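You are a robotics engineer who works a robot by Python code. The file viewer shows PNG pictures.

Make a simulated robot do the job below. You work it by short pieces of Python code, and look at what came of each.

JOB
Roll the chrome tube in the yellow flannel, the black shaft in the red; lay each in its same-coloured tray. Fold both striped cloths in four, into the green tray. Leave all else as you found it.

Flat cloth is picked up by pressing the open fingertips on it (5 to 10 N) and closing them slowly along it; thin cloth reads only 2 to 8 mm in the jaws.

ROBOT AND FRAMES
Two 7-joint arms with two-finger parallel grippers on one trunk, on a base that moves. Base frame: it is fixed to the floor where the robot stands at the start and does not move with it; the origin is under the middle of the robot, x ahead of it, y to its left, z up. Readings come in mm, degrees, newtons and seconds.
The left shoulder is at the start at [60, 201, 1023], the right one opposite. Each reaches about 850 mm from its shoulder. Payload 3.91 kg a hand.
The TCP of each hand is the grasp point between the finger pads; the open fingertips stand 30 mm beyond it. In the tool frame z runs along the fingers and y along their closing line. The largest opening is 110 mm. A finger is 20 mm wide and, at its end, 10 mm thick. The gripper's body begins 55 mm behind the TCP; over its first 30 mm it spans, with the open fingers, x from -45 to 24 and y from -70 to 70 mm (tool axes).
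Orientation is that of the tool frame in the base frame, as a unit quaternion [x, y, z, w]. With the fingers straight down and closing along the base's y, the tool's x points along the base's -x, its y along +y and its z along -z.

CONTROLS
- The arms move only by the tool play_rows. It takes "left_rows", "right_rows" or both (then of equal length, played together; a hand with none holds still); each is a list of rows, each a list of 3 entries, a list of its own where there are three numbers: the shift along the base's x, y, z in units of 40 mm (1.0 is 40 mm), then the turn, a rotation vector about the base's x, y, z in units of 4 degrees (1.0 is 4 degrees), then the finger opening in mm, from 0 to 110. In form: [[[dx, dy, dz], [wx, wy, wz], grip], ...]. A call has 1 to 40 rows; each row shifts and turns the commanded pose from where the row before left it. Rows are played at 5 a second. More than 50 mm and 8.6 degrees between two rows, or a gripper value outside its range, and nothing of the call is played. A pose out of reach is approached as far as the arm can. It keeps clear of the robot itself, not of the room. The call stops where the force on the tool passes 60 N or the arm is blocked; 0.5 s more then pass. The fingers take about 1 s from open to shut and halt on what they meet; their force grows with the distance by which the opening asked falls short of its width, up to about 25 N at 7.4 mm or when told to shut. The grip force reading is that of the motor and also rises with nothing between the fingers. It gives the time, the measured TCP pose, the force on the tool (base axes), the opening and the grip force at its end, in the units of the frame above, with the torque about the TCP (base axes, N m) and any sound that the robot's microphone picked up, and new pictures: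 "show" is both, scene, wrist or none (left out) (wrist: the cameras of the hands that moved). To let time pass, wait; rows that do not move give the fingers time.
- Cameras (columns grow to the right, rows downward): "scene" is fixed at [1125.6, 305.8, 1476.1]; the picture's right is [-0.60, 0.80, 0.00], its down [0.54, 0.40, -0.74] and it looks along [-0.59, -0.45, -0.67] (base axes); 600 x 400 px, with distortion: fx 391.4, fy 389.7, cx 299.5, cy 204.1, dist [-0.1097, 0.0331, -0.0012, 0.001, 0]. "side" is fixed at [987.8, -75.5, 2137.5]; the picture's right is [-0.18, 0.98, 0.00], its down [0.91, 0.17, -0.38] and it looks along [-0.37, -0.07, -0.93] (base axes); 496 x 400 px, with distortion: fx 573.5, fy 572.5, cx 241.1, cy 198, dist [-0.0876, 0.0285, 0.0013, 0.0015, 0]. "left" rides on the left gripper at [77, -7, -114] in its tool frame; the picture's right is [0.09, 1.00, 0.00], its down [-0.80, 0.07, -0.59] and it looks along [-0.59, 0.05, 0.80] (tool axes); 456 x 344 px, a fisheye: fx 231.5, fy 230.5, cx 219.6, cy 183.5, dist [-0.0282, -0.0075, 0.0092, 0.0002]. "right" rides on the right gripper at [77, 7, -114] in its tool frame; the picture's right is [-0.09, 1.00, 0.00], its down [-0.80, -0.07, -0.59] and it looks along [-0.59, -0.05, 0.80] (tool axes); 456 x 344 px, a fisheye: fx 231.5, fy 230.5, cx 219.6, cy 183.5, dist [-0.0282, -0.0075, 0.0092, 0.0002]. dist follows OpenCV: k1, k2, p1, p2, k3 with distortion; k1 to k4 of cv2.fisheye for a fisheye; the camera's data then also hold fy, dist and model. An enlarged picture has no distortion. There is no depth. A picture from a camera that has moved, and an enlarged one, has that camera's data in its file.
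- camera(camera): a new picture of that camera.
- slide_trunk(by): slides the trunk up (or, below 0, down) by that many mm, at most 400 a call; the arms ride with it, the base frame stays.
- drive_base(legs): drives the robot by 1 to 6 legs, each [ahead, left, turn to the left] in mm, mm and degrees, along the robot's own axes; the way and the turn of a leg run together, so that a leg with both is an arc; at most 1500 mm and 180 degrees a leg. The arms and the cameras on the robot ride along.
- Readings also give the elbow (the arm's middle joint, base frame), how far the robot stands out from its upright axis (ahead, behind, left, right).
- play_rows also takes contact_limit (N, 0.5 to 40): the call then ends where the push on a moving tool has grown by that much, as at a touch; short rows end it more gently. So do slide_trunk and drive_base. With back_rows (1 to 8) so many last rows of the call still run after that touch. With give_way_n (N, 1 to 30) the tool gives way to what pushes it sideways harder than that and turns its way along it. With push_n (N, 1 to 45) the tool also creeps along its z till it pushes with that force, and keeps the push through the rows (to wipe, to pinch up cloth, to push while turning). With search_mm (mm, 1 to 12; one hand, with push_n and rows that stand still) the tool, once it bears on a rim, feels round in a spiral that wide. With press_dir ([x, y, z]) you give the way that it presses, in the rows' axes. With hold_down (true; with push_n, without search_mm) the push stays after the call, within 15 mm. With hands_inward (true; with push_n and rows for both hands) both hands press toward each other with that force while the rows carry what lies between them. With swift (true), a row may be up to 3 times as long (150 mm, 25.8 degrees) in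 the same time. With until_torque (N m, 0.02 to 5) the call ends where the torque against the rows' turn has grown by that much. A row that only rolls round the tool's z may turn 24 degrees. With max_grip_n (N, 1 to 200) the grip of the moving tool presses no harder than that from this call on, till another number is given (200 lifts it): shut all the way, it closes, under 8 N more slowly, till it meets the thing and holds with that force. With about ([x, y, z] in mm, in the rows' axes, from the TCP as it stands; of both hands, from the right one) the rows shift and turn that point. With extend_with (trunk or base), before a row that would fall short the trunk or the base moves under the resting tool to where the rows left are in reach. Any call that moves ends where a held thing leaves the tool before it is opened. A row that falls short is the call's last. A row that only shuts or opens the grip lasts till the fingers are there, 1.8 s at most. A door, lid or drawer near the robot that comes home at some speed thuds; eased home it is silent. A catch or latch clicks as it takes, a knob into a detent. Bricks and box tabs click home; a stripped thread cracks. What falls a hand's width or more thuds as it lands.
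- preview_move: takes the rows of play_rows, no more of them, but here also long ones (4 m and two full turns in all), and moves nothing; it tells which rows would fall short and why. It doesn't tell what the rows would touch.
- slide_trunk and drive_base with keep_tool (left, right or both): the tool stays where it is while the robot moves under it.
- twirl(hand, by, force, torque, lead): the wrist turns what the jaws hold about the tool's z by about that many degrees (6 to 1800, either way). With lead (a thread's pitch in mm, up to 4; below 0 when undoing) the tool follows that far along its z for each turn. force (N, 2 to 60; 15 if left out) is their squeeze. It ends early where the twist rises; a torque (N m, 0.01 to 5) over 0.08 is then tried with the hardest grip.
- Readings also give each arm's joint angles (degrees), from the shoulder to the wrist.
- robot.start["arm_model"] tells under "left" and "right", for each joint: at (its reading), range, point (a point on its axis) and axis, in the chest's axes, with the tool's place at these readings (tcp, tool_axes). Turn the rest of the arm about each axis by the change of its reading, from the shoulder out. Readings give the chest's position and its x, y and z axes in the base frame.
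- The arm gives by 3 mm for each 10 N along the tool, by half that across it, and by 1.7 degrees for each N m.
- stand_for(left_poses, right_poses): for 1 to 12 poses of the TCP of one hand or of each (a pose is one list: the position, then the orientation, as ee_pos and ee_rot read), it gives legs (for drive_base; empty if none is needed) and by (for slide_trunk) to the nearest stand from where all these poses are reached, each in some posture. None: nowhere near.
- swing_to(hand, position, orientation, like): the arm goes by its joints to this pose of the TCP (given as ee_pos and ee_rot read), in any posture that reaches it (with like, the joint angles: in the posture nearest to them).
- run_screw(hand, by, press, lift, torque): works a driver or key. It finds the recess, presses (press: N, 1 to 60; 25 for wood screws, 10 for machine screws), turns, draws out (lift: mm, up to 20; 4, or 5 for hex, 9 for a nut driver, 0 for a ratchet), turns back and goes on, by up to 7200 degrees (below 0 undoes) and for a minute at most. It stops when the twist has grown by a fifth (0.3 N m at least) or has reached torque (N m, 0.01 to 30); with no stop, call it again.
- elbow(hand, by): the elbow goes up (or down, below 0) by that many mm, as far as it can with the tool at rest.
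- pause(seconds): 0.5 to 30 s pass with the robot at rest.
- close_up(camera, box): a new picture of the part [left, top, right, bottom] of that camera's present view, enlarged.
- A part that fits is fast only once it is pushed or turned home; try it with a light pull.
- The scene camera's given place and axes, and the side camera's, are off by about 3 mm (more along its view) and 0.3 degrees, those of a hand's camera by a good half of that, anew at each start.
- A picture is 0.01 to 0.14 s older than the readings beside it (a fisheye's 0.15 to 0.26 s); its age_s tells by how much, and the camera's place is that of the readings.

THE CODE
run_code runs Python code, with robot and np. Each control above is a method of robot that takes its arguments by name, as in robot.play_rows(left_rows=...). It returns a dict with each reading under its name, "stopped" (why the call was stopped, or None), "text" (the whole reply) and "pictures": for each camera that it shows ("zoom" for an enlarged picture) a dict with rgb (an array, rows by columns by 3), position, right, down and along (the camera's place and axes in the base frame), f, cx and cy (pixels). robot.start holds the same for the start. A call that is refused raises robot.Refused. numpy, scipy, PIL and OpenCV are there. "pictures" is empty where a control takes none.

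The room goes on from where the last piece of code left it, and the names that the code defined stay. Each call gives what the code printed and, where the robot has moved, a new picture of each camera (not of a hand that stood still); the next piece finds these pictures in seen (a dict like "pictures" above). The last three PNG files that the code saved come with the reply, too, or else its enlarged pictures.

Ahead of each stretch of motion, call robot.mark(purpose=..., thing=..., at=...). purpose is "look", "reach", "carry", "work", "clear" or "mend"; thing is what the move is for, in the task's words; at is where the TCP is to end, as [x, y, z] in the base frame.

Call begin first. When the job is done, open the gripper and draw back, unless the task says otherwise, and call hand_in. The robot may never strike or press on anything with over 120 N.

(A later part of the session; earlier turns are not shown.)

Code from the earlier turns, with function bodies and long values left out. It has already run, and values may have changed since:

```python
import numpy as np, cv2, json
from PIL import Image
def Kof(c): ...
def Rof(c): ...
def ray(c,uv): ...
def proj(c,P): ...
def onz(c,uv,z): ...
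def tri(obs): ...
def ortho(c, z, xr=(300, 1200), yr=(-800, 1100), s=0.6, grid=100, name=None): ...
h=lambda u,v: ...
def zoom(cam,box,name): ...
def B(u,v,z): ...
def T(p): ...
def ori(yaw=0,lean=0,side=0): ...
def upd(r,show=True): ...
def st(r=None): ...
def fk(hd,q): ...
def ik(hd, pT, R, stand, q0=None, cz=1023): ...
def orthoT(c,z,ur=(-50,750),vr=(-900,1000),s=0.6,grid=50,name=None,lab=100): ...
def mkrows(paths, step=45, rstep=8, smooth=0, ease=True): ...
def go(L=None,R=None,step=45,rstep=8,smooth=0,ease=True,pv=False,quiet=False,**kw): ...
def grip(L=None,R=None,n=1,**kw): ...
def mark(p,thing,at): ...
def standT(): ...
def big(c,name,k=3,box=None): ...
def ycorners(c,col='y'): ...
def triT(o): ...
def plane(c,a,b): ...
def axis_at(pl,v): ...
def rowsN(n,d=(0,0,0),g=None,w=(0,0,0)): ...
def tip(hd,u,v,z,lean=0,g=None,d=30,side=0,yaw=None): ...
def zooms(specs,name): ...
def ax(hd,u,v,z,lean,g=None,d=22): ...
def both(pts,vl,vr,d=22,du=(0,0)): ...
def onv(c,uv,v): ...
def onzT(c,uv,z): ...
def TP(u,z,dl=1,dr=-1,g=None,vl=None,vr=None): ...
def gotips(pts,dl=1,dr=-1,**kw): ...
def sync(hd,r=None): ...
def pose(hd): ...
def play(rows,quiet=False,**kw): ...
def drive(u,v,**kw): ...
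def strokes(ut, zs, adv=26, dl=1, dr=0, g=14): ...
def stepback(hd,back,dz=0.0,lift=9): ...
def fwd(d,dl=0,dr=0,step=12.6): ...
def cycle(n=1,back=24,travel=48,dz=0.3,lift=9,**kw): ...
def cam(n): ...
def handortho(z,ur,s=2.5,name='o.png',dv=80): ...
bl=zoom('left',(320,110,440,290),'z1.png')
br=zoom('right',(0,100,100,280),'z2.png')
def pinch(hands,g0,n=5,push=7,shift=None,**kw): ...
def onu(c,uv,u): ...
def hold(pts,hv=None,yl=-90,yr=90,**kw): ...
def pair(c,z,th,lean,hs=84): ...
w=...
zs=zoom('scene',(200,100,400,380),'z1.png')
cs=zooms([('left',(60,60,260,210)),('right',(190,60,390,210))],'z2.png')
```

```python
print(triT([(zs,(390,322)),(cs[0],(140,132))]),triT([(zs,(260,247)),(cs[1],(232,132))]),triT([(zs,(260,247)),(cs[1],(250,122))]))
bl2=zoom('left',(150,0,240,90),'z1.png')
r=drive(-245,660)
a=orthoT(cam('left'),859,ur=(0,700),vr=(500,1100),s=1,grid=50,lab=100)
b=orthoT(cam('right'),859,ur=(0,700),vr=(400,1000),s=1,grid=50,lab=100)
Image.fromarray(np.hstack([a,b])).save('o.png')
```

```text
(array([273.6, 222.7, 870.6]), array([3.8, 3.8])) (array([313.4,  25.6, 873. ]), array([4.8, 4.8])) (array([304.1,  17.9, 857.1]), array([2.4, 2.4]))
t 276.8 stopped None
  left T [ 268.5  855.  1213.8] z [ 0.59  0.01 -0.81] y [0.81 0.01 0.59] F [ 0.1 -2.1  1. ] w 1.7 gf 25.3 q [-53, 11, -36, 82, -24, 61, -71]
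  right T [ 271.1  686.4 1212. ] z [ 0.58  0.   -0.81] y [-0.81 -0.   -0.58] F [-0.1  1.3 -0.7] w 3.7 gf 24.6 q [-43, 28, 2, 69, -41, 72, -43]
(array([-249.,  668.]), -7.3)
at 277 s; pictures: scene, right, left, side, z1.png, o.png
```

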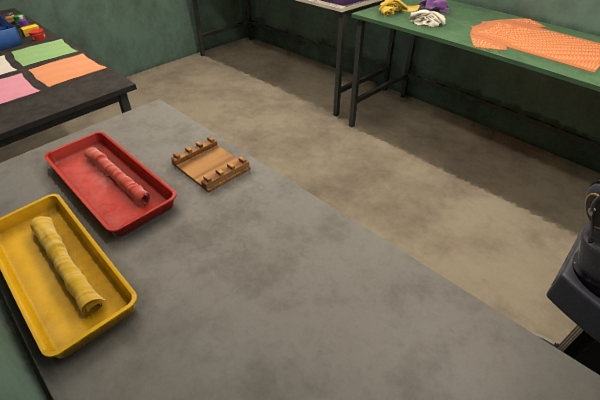

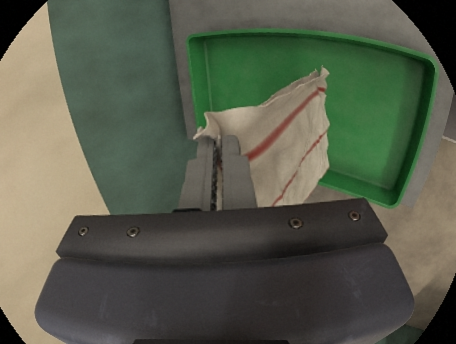

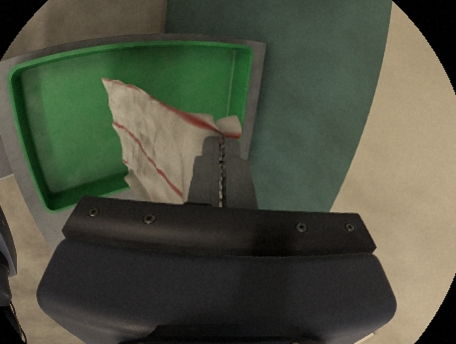

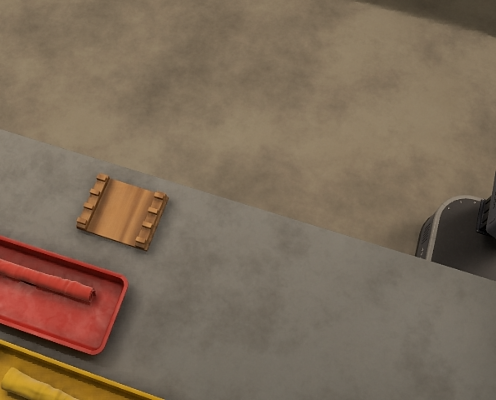

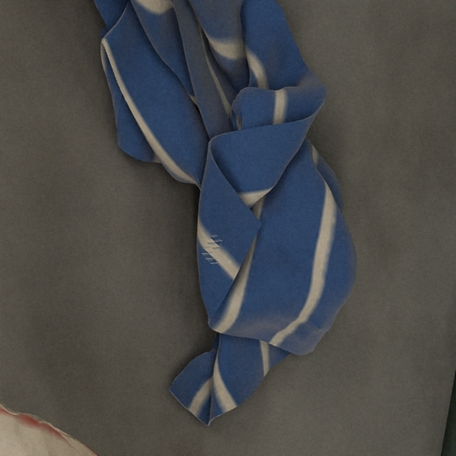

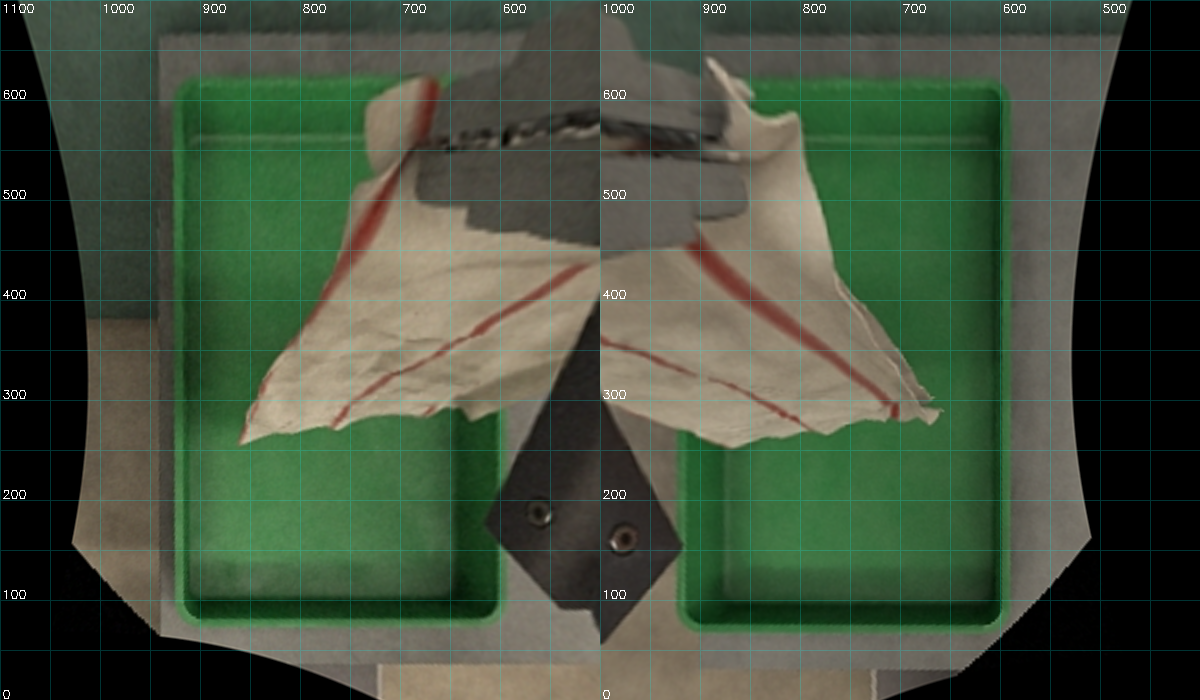

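```python
HV=[847,680]
pts=[(400,1190,-48),(492,1150,-55),(490,1125,-53),(455,1080,-47),(370,1005,-32),(305,952,-20)]
r=hold(pts,step=25,smooth=1,pv=True)
mark('carry','red-striped cloth',(295,680,980))
r=hold(pts,step=25,smooth=1)
VL,VR=830,700
handortho(806,(250,560),s=2.2,name='o2.png',dv=110)
```

```text
20 rows: every row is in reach
t 281.5 stopped None
  left T [294.  846.4 980.5] z [ 0.34  0.   -0.94] y [ 0.94 -0.    0.34] F [ 0.3 -1.1  0.5] w 1.7 gf 24.9 q [-33, 30, -31, 95, -10, 40, -80]
  right T [294.1 679.3 979.8] z [ 0.34  0.   -0.94] y [-0.94 -0.   -0.34] F [ 0.2  0.1 -0.1] w 3.4 gf 24.8 q [-30, 42, 2, 84, -37, 52, -40]
at 282 s; pictures: scene, right, left, side, o2.png
```

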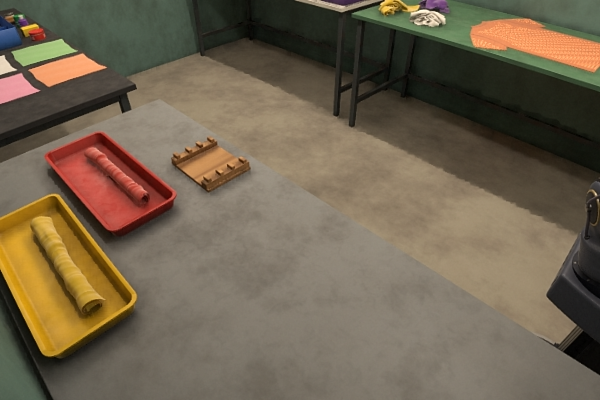

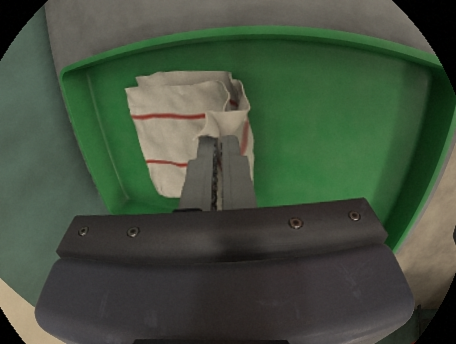

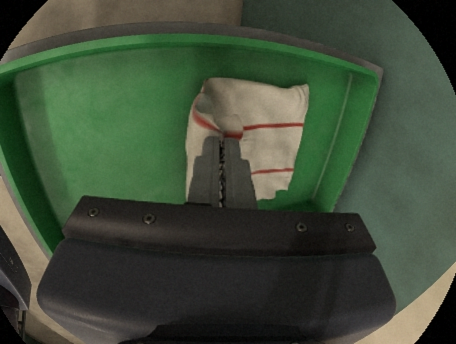

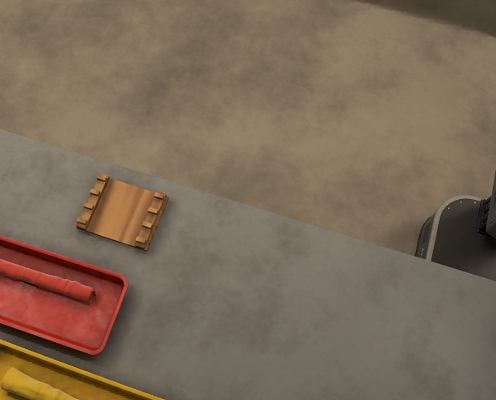

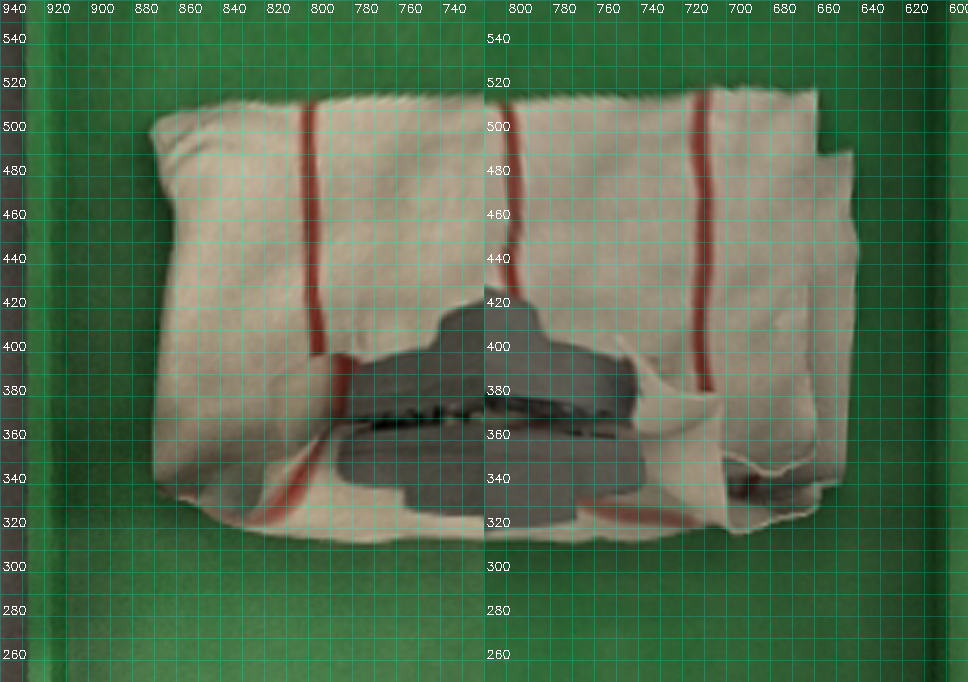

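```python
mark('work','red-striped cloth',(468,680,848))
r=hold([(355,945,-18),(420,912,-19),(462,862,-22),(478,824,-23)],step=22,smooth=1)
handortho(808,(290,560),s=2.2,name='o2.png',dv=110)
cs=zooms([('left',(110,60,310,210)),('right',(140,50,340,200))],'z2.png')
```

```text
t 285.2 stopped None
  left T [465.5 846.  851.4] z [ 0.39  0.   -0.92] y [ 0.92 -0.    0.39] F [-0.3 -0.5  0.6] w 1.7 gf 24.6 q [-13, 64, -23, 56, -1, 39, -87]
  right T [465.7 679.7 850.8] z [ 0.39  0.   -0.92] y [-0.92 -0.   -0.39] F [-0.1  0.1  0.3] w 3.4 gf 25.0 q [-19, 76, 2, 41, -36, 52, -55]
at 285 s; pictures: scene, right, left, side, o2.png, z2.png
```

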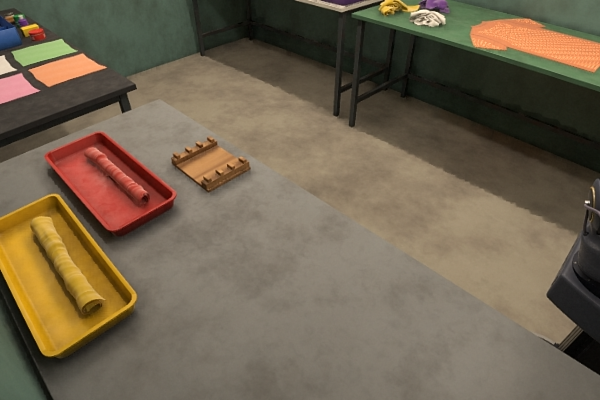

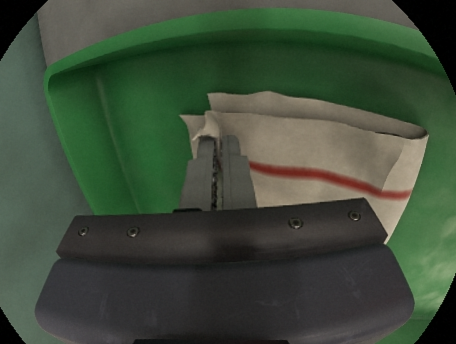

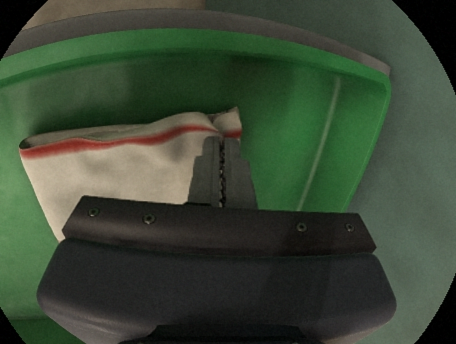

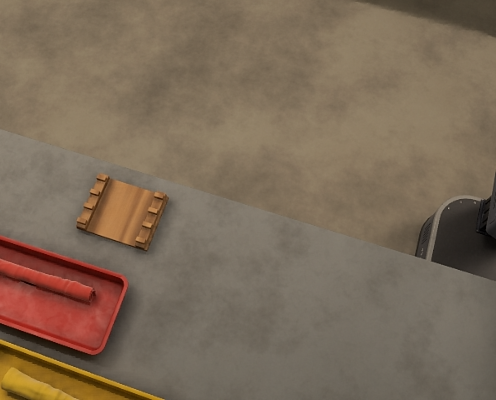

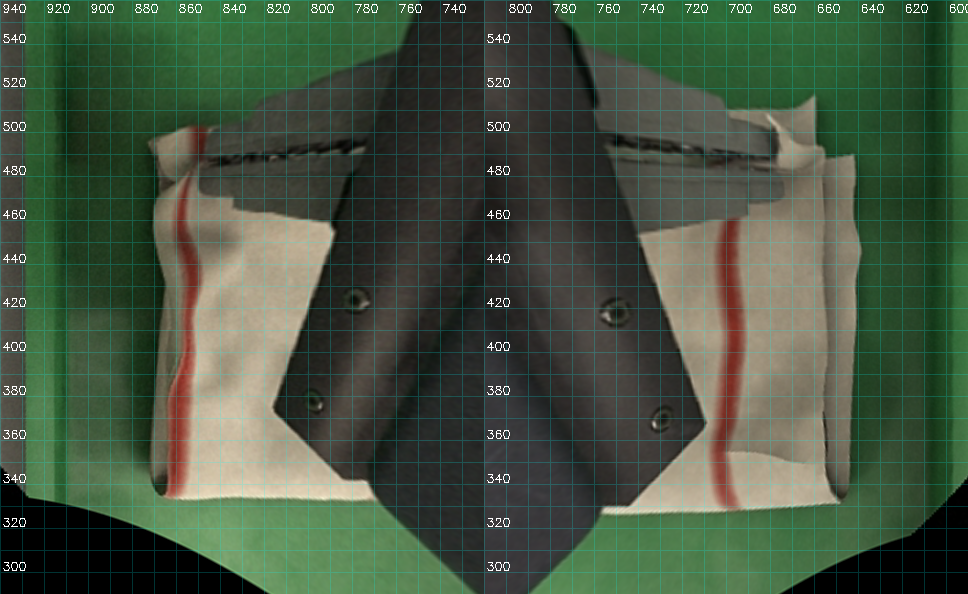

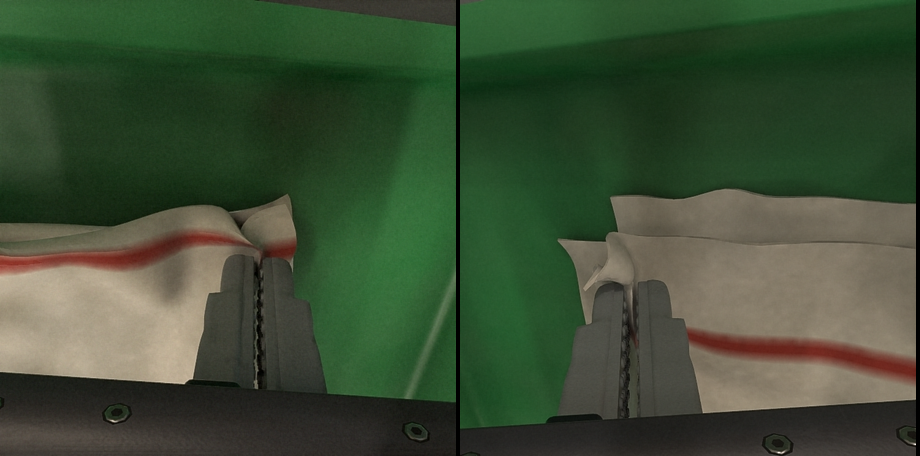

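```python
mark('clear','red-striped cloth',(440,690,960))
r=hold([(477,818,-23)],step=8,quiet=True)
r=grip(L=18,R=18,n=1,quiet=True)
r=go(L=[tip('left',480,846,823,-24,30),tip('left',505,844,826,-28,32),tip('left',500,840,870,-28,34),tip('left',430,830,950,-15,40)],
     R=[tip('right',480,681,823,-24,30),tip('right',505,683,826,-28,32),tip('right',500,686,870,-28,34),tip('right',430,670,950,-15,40)],step=[6,13,25,40],ease=False)
VL,VR=800,720
handortho(810,(290,560),s=2.0,name='o2.png',dv=130)
cs=zooms([('left',(110,50,310,210)),('right',(140,40,340,210))],'z2.png')
```

```text
t 293.5 stopped None
  left T [422.2 829.3 978.8] z [ 0.26  0.   -0.97] y [ 0.97 -0.    0.26] F [ 0.1 -0.3  0.5] w 39.8 gf 0.1 q [-20, 53, -23, 54, -3, 62, -85]
  right T [420.7 669.7 978.7] z [ 0.26  0.   -0.97] y [-0.97 -0.   -0.26] F [-0.2 -0.1  0.1] w 40.8 gf 0.0 q [-22, 63, 6, 41, -31, 72, -60]
at 294 s; pictures: scene, right, left, side, o2.png, z2.png
```

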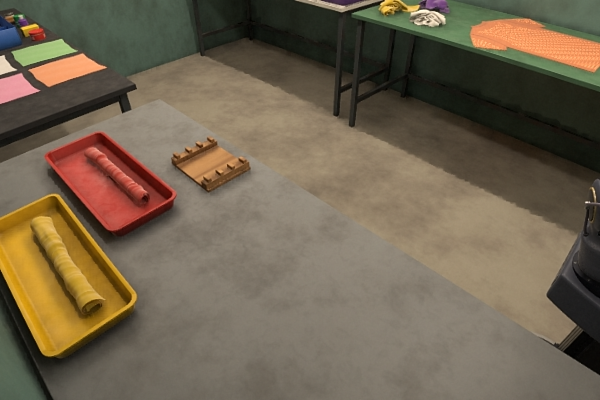

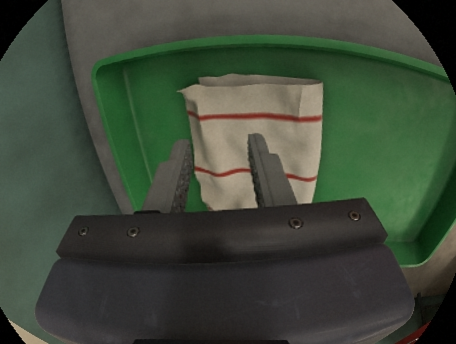

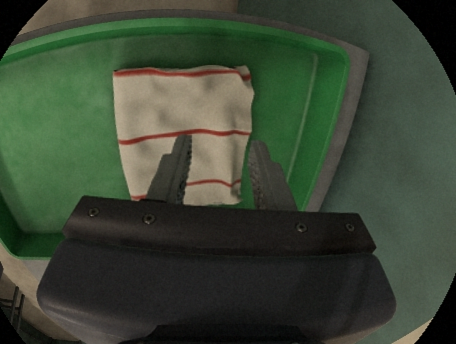

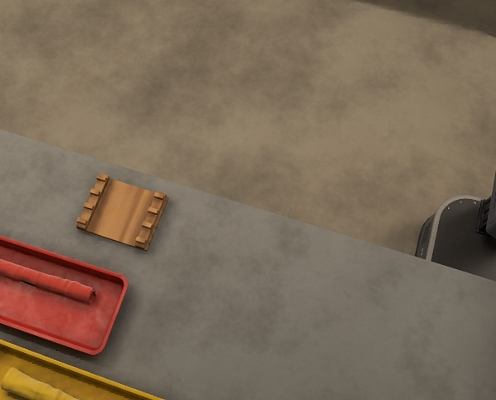

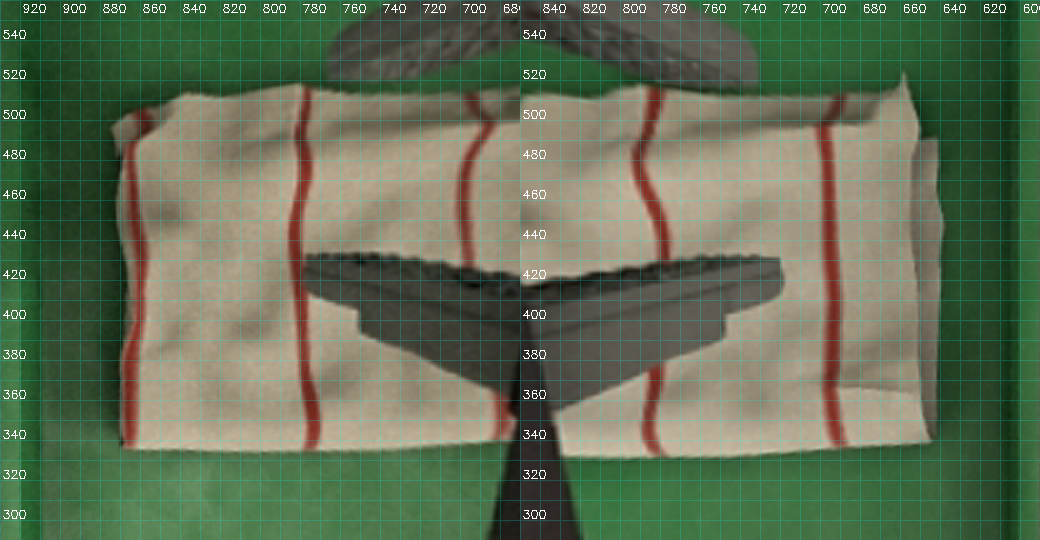

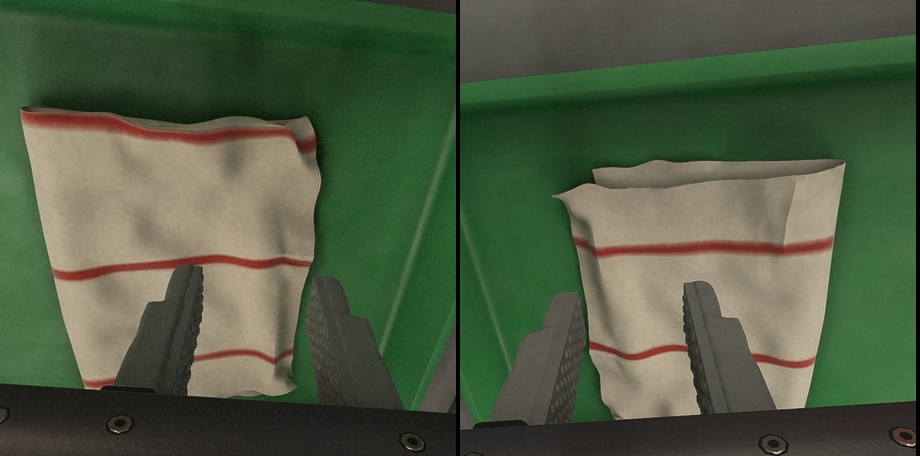

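```python
mark('reach','blue-striped cloth',(425,232,979))
r=drive(-245,235)
L2,R2=cam('left'),cam('right')
zl=zoom('left',(130,60,330,215),'z1.png'); Image.fromarray(zl['rgb']).resize((912,912),Image.LANCZOS).save('z1.png')
zr=zoom('right',(90,60,290,215),'z2.png'); Image.fromarray(zr['rgb']).resize((912,912),Image.LANCZOS).save('z2.png')
a=orthoT(L2,805,ur=(350,650),vr=(250,500),s=2,grid=20,lab=40)
b=orthoT(R2,805,ur=(350,650),vr=(130,400),s=2,grid=20,lab=40)
Image.fromarray(np.hstack([a,b])).save('o.png')
```

```text
t 296.3 stopped None
  left T [425.6 392.3 978.6] z [ 0.26 -0.   -0.97] y [ 0.97 -0.01  0.26] F [ 0.3 -0.2  0.5] w 39.8 gf 0.0 q [-20, 53, -23, 54, -4, 62, -85]
  right T [423.9 232.9 978.9] z [ 0.25  0.   -0.97] y [-0.97  0.   -0.25] F [ 0.  -0.1  0.3] w 40.8 gf 0.0 q [-22, 63, 6, 41, -31, 72, -60]
(array([-244.8,  232.8]), -7.8)
at 296 s; pictures: scene, right, left, side, z1.png, z2.png, o.png
```

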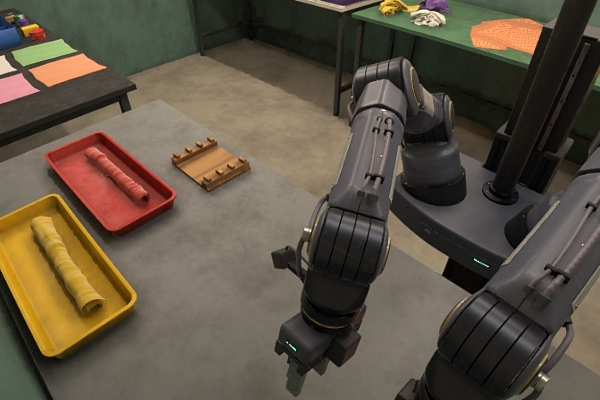

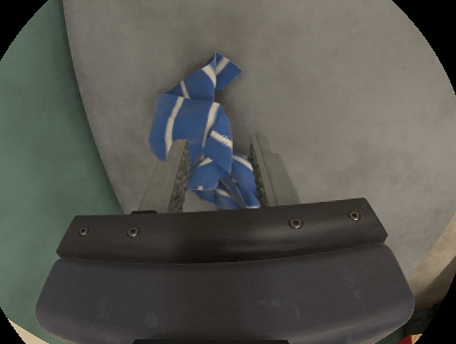

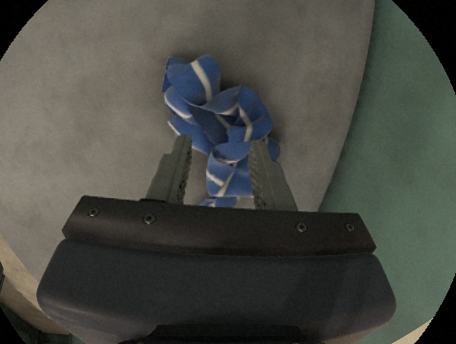

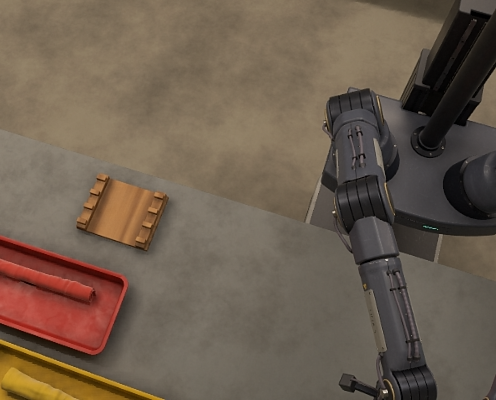

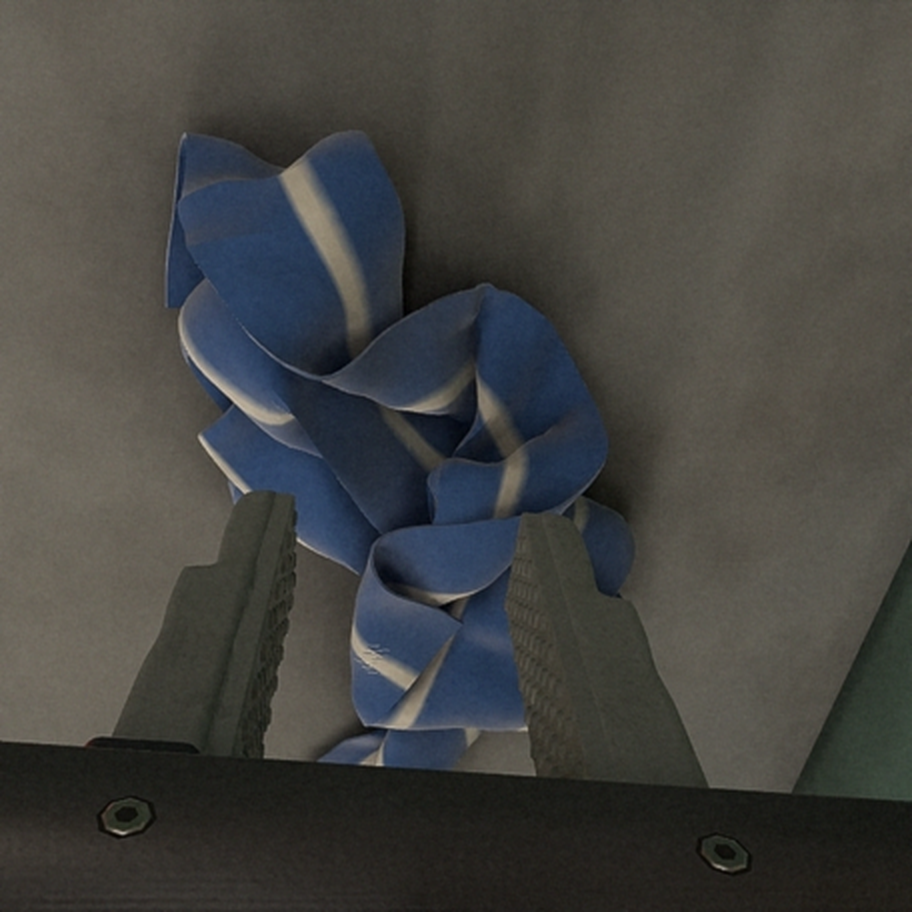

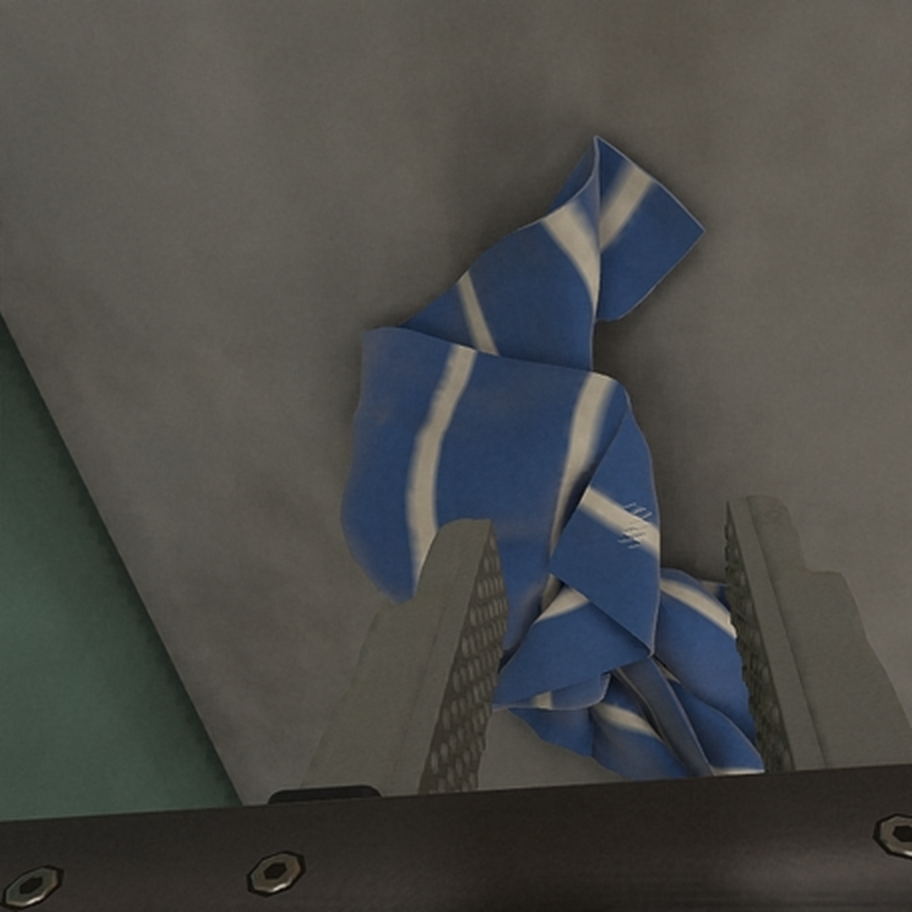

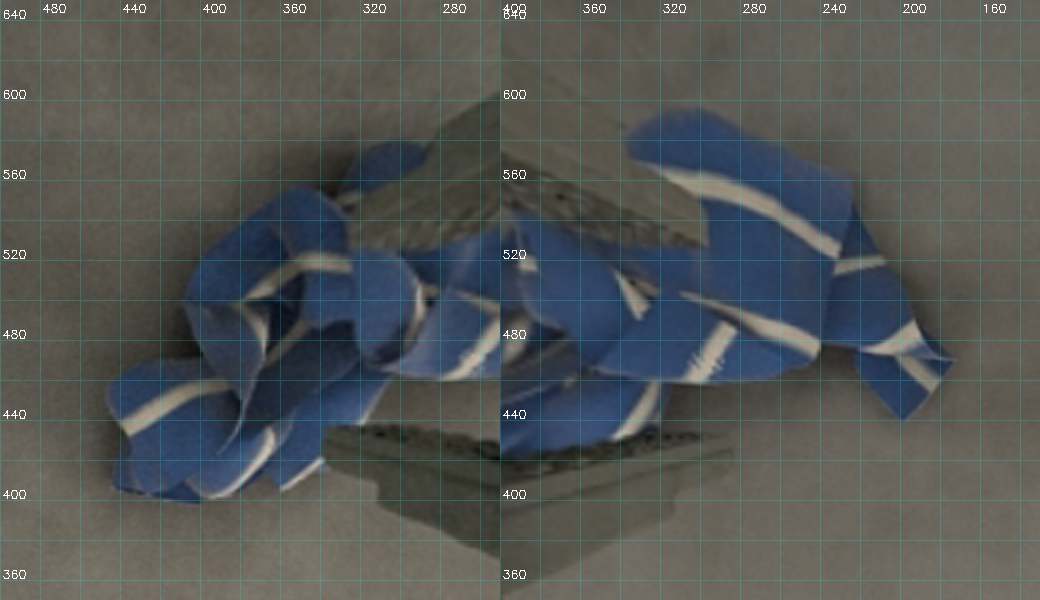

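```python
H2=lambda u,v:(u/2,v/2)
print('C1',triT([(zr,H2(704,230)),(bl2,(168,390)),(br,(293,107))]))
print('C2',triT([(zr,H2(550,572)),(zl,H2(460,621)),(bl2,(261,224))]))
print('cone',triT([(zr,H2(652,655)),(zl,H2(378,560)),(bl2,(210,140))]))
print('stripe6 edge',triT([(zr,H2(587,490)),(zl,H2(412,682)),(bl2,(236,273))]))
print('fold end',triT([(zr,H2(622,382)),(zl,H2(365,725)),(bl2,(211,328))]))
print('stripe5 edge',triT([(zr,H2(600,376)),(zl,H2(397,725)),(bl2,(222,331))]))
print('darn',triT([(zr,H2(636,525)),(zl,H2(372,658)),(bl2,(211,248))]))
print('stripe4 edge',triT([(zr,H2(462,348)),(bl2,(277,343))]))
print('C3',triT([(zl,H2(166,305)),(bl,(47,150))]))
c1=zoom('right',(175,95,250,175),'z1.png'); c2=zoom('left',(195,130,260,205),'z2.png')
```

```text
C1 (array([437.9, 197.5, 813.8]), array([1.3, 1.6, 2.3]))
C2 (array([492.7, 299.1, 839.3]), array([2.5, 1.7, 2.7]))
cone (array([456.8, 330.9, 843.5]), array([2.7, 2.8, 0.4]))
stripe6 edge (array([477.6, 270.6, 834.9]), array([2.9, 1.7, 1.5]))
fold end (array([465.4, 238.9, 821.5]), array([2.3, 1. , 2.4]))
stripe5 edge (array([475.7, 237.3, 820.4]), array([4.9, 4. , 1.5]))
darn (array([461.2, 282.8, 834. ]), array([2.3, 1.8, 1.3]))
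stripe4 edge (array([520.3, 229.2, 818.9]), array([2.2, 2.2]))
C3 (array([398.5, 402.1, 815.1]), array([0.2, 0.2]))
at 296 s; pictures: z1.png, z2.png
```

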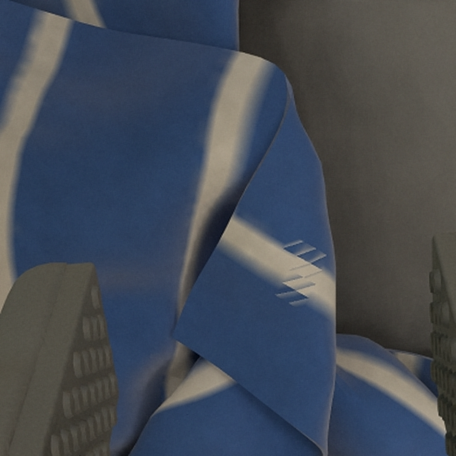

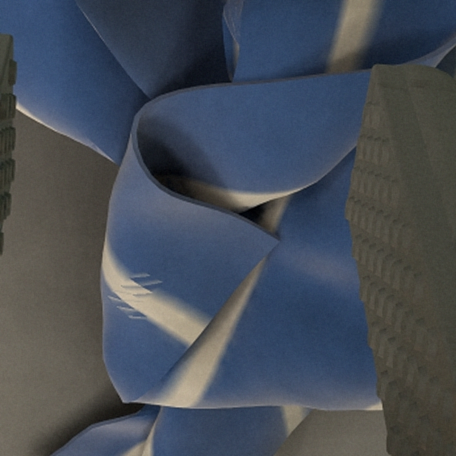

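```python
mark('reach','blue-striped cloth',(484,300,860))
r=drive(-200,235)
Lw=[tip('left',484,320,915,-3,36,side=-10,yaw=-80),tip('left',485,297,862,0,36,side=-14,yaw=-77)]
Rw=[tip('right',450,180,915,-5,36,side=8),tip('right',445,170,885,-3,36,side=12)]
r=go(L=Lw,R=Rw,pv=True)
r=go(L=Lw,R=Rw,step=[40,25],smooth=1)
c2=zoom('left',(150,80,300,210),'z2.png'); c1=zoom('right',(140,80,290,210),'z1.png')
for P in [(492.7,299.1,839.3),(456.8,330.9,843.5),(461.2,282.8,834)]: print(proj(c2,B(*P)).round())
print(proj(c1,B(437.9,197.5,813.8)).round())
```

```text
t 297.5 stopped None
  left T [471.  394.9 978. ] z [ 0.26  0.   -0.97] y [ 0.97 -0.01  0.26] F [ 0.1 -0.3  0.6] w 39.8 gf 0.0 q [-20, 53, -23, 54, -3, 62, -85]
  right T [469.6 234.9 978.2] z [ 0.25  0.   -0.97] y [-0.97  0.   -0.25] F [-0.2 -0.3  0.1] w 40.8 gf 0.1 q [-22, 63, 6, 41, -31, 72, -60]
(array([-201.6,  236.1]), -7.5)
5 rows: every row is in reach
t 299.4 stopped None
  left T [484.6 303.6 890.8] z [-0.01 -0.24 -0.97] y [ 0.98  0.21 -0.06] F [0.3 0.1 0.3] w 36.7 gf 0.1 q [-12, 75, -15, 26, 8, 81, -70]
  right T [442.6 163.5 914.4] z [ 0.06  0.21 -0.98] y [-1.    0.   -0.06] F [-0.1 -0.3  0.3] w 37.7 gf 0.0 q [-6, 60, 12, 53, -21, 68, -71]
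[244. 205.]
[143.  64.]
[127. 206.]
[275. 191.]
at 299 s; pictures: scene, right, left, side, z2.png, z1.png
```

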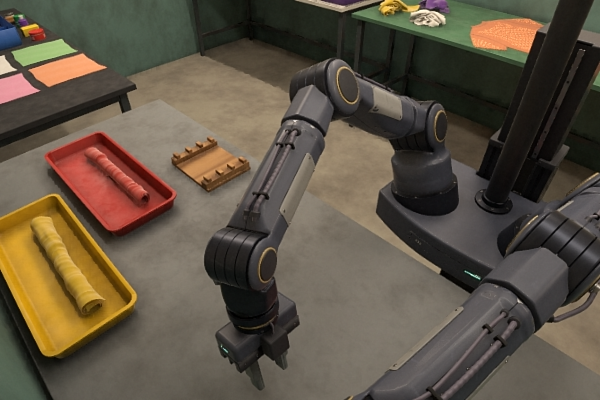

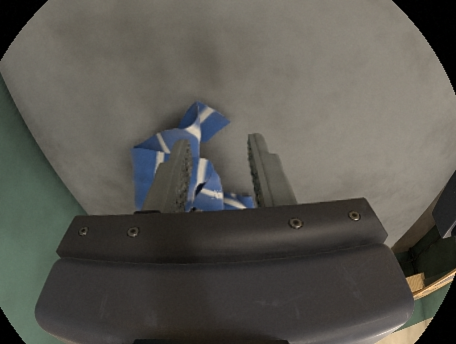

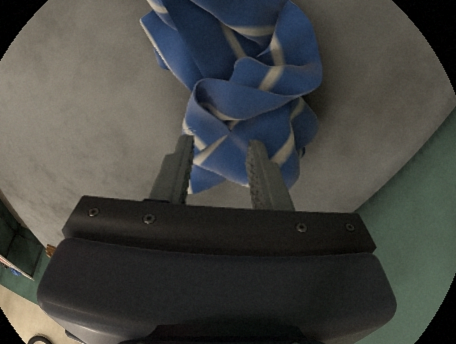

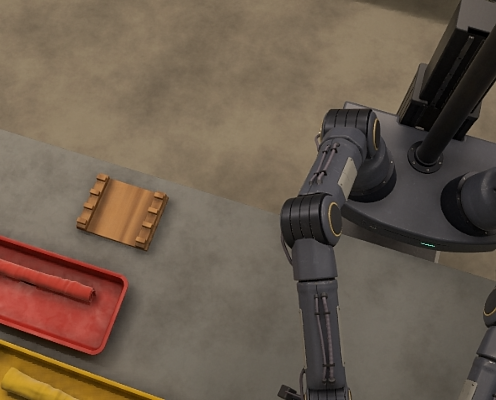

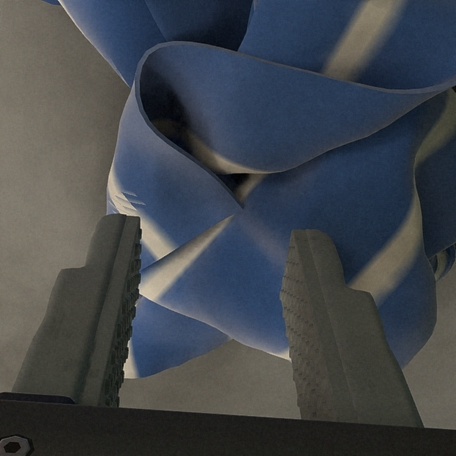

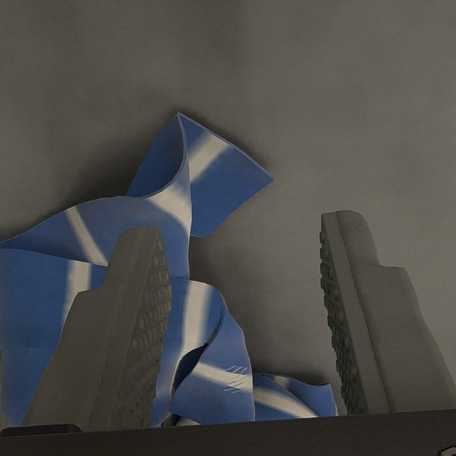

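```python
print('C1',triT([(zr,H2(704,230)),(c1,(273,181)),(br,(293,107))]), 'tip',triT([(zr,H2(597,137)),(c1,(179,113)),(br,(195,57))]))
print('C2',triT([(zr,H2(550,572)),(zl,H2(460,621)),(c2,(243,208))]))
r=go(L=[tip('left',485,294,826,0,36,side=-14,yaw=-77)],step=12)
c2=zoom('left',(160,90,290,210),'z2.png')
```

```text
C1 (array([438.4, 196.1, 812.5]), array([2.5, 1.8, 1.5])) tip (array([469.7, 171.1, 808.4]), array([2.7, 2.9, 2.1]))
C2 (array([492., 300., 840.]), array([1.8, 1.6, 1.2]))
t 300.9 stopped None
  left T [485.1 300.9 855.3] z [-0.01 -0.24 -0.97] y [ 0.98  0.21 -0.06] F [ 0.6 -0.   0.8] w 35.7 gf 0.1 q [-12, 77, -14, 28, 8, 77, -71]
  right T [442.6 163.6 914.4] z [ 0.06  0.21 -0.98] y [-1.    0.   -0.06] F [ 0.1 -0.1  0.4] w 37.7 gf 0.0 q [-6, 60, 12, 53, -21, 68, -71]
at 301 s; pictures: scene, left, side, z2.png
```

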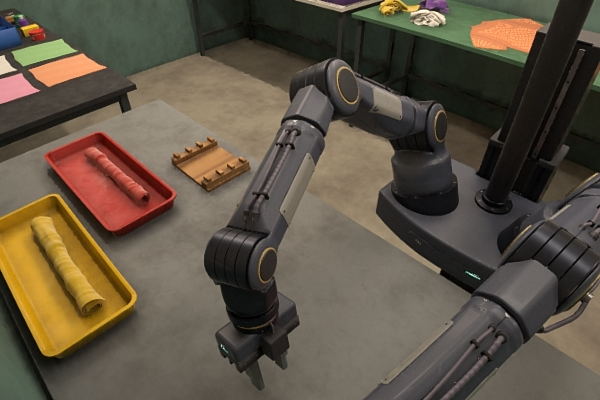

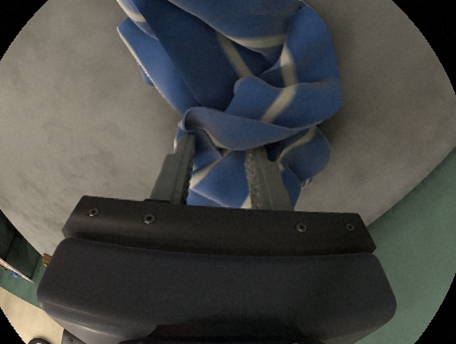

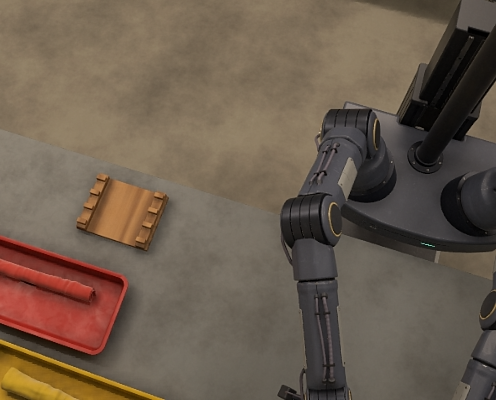

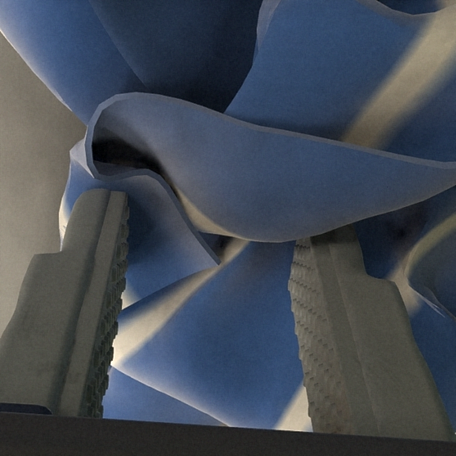

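```python
n=6
rows=rowsN(n,(-15/n,-7/n,1.5/n),[30,24,18,12,6,0])+rowsN(3,g=0)
r=play({'left':rows})
c2=zoom('left',(160,90,290,210),'z2.png')
```

```text
t 302.8 stopped None
  left T [470.  294.4 856.8] z [-0.   -0.24 -0.97] y [ 0.97  0.22 -0.06] F [ 0.6 -0.1  0.4] w 3.1 gf 24.6 q [-13, 73, -14, 37, 8, 72, -71]
  right T [442.7 163.6 914.4] z [ 0.06  0.21 -0.98] y [-1.    0.   -0.06] F [ 0.  -0.1  0.4] w 37.7 gf 0.1 q [-6, 60, 12, 53, -21, 68, -71]
at 303 s; pictures: scene, left, side, z2.png
```

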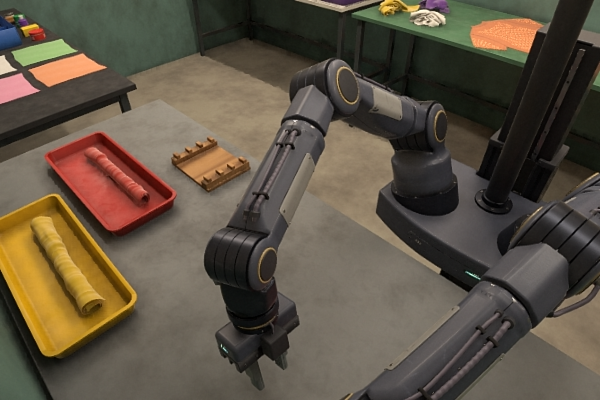

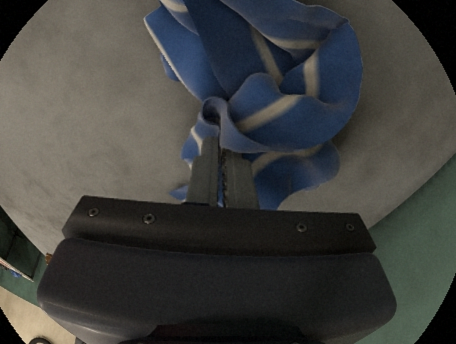

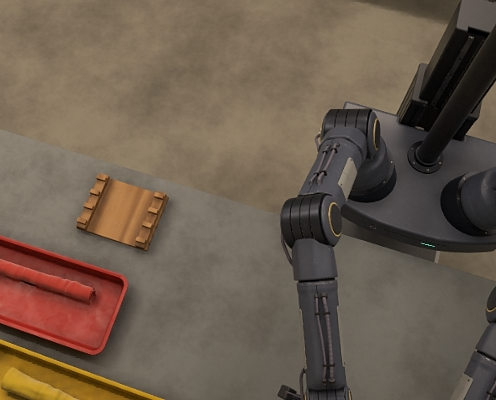

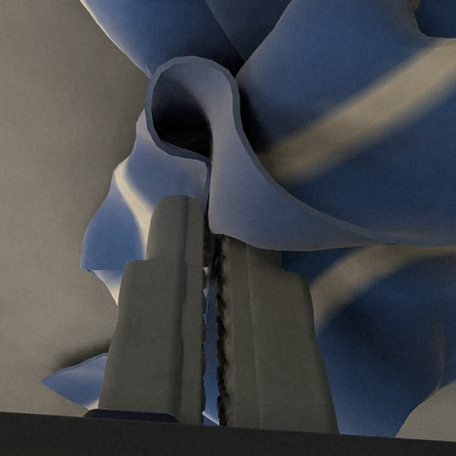

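```python
r=go(L=[tip('left',462,296,870,0,side=-14,yaw=-77)],step=15)
c2=zoom('left',(140,60,320,210),'z2.png'); c1=zoom('right',(130,80,290,215),'z1.png')
```

```text
t 304.0 stopped None
  left T [462.1 303.3 899.8] z [-0.   -0.25 -0.97] y [ 0.98  0.21 -0.06] F [0.7 0.1 0.3] w 3.1 gf 24.6 q [-14, 67, -14, 40, 8, 74, -71]
  right T [442.7 163.6 914.4] z [ 0.06  0.21 -0.98] y [-1.    0.   -0.06] F [-0.1 -0.3  0.1] w 37.7 gf 0.1 q [-6, 60, 12, 53, -21, 68, -71]
at 304 s; pictures: scene, left, side, z2.png, z1.png
```

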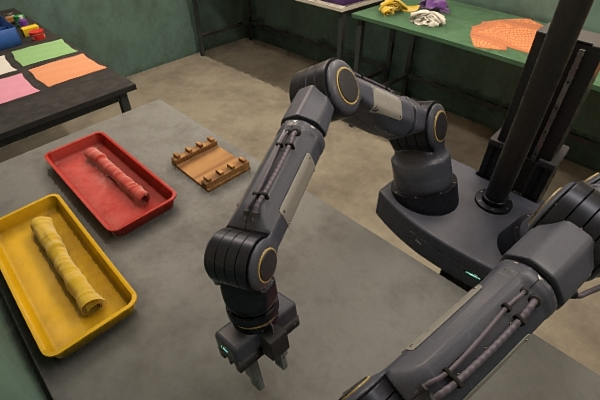

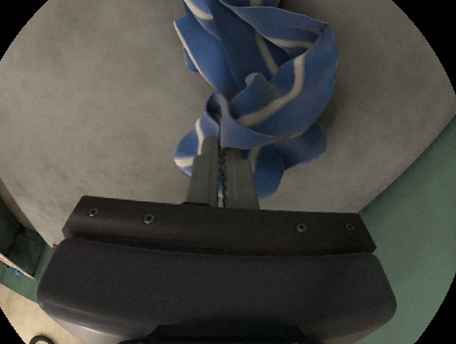

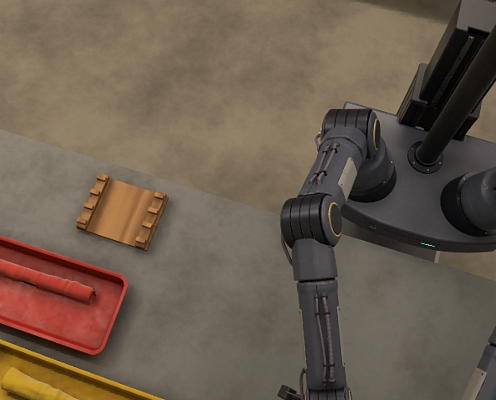

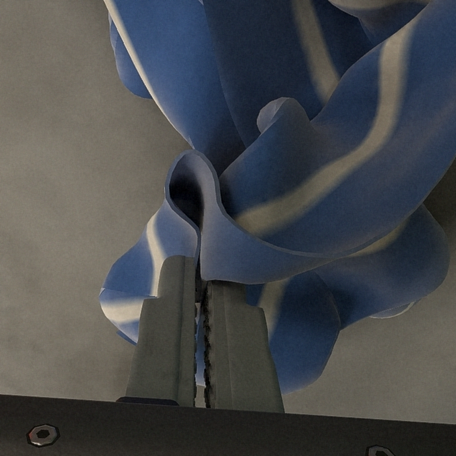

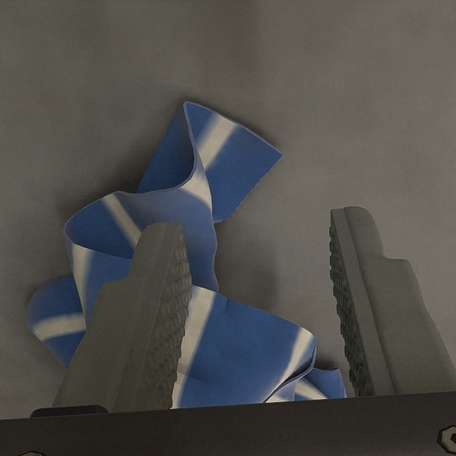

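```python
for z in (808,814,820,826): print(z,onzT(c1,(283,155),z),onzT(c1,(184,101),z),onzT(c1,(226,221),z))
mark('reach','blue-striped cloth',(448,188,835))
r=go(R=[tip('right',447,190,835,-3,40,side=12)],L=[tip('left',455,310,875,0,side=-16,yaw=-77)],step=25)
c1b=zoom('right',(150,90,290,215),'z1.png')
```

```text
808 [439.4 186.1 808. ] [473.8 162.1 808. ] [465.5 216.1 808. ]
814 [439.1 182.5 814. ] [472.5 159.2 814. ] [464.5 211.6 814. ]
820 [438.8 178.9 820. ] [471.3 156.3 820. ] [463.4 207.1 820. ]
826 [438.6 175.3 826. ] [470.  153.4 826. ] [462.4 202.6 826. ]
t 305.7 stopped None
  left T [455.2 318.4 903.8] z [ 0.   -0.28 -0.96] y [ 0.98  0.21 -0.06] F [0.6 0.1 0.4] w 3.1 gf 24.8 q [-13, 64, -13, 45, 8, 72, -73]
  right T [444.4 183.6 864.6] z [ 0.05  0.2  -0.98] y [-1.    0.   -0.05] F [0.3 0.1 0.5] w 40.8 gf 0.0 q [-6, 65, 12, 53, -22, 63, -69]
at 306 s; pictures: scene, right, left, side, z1.png
```

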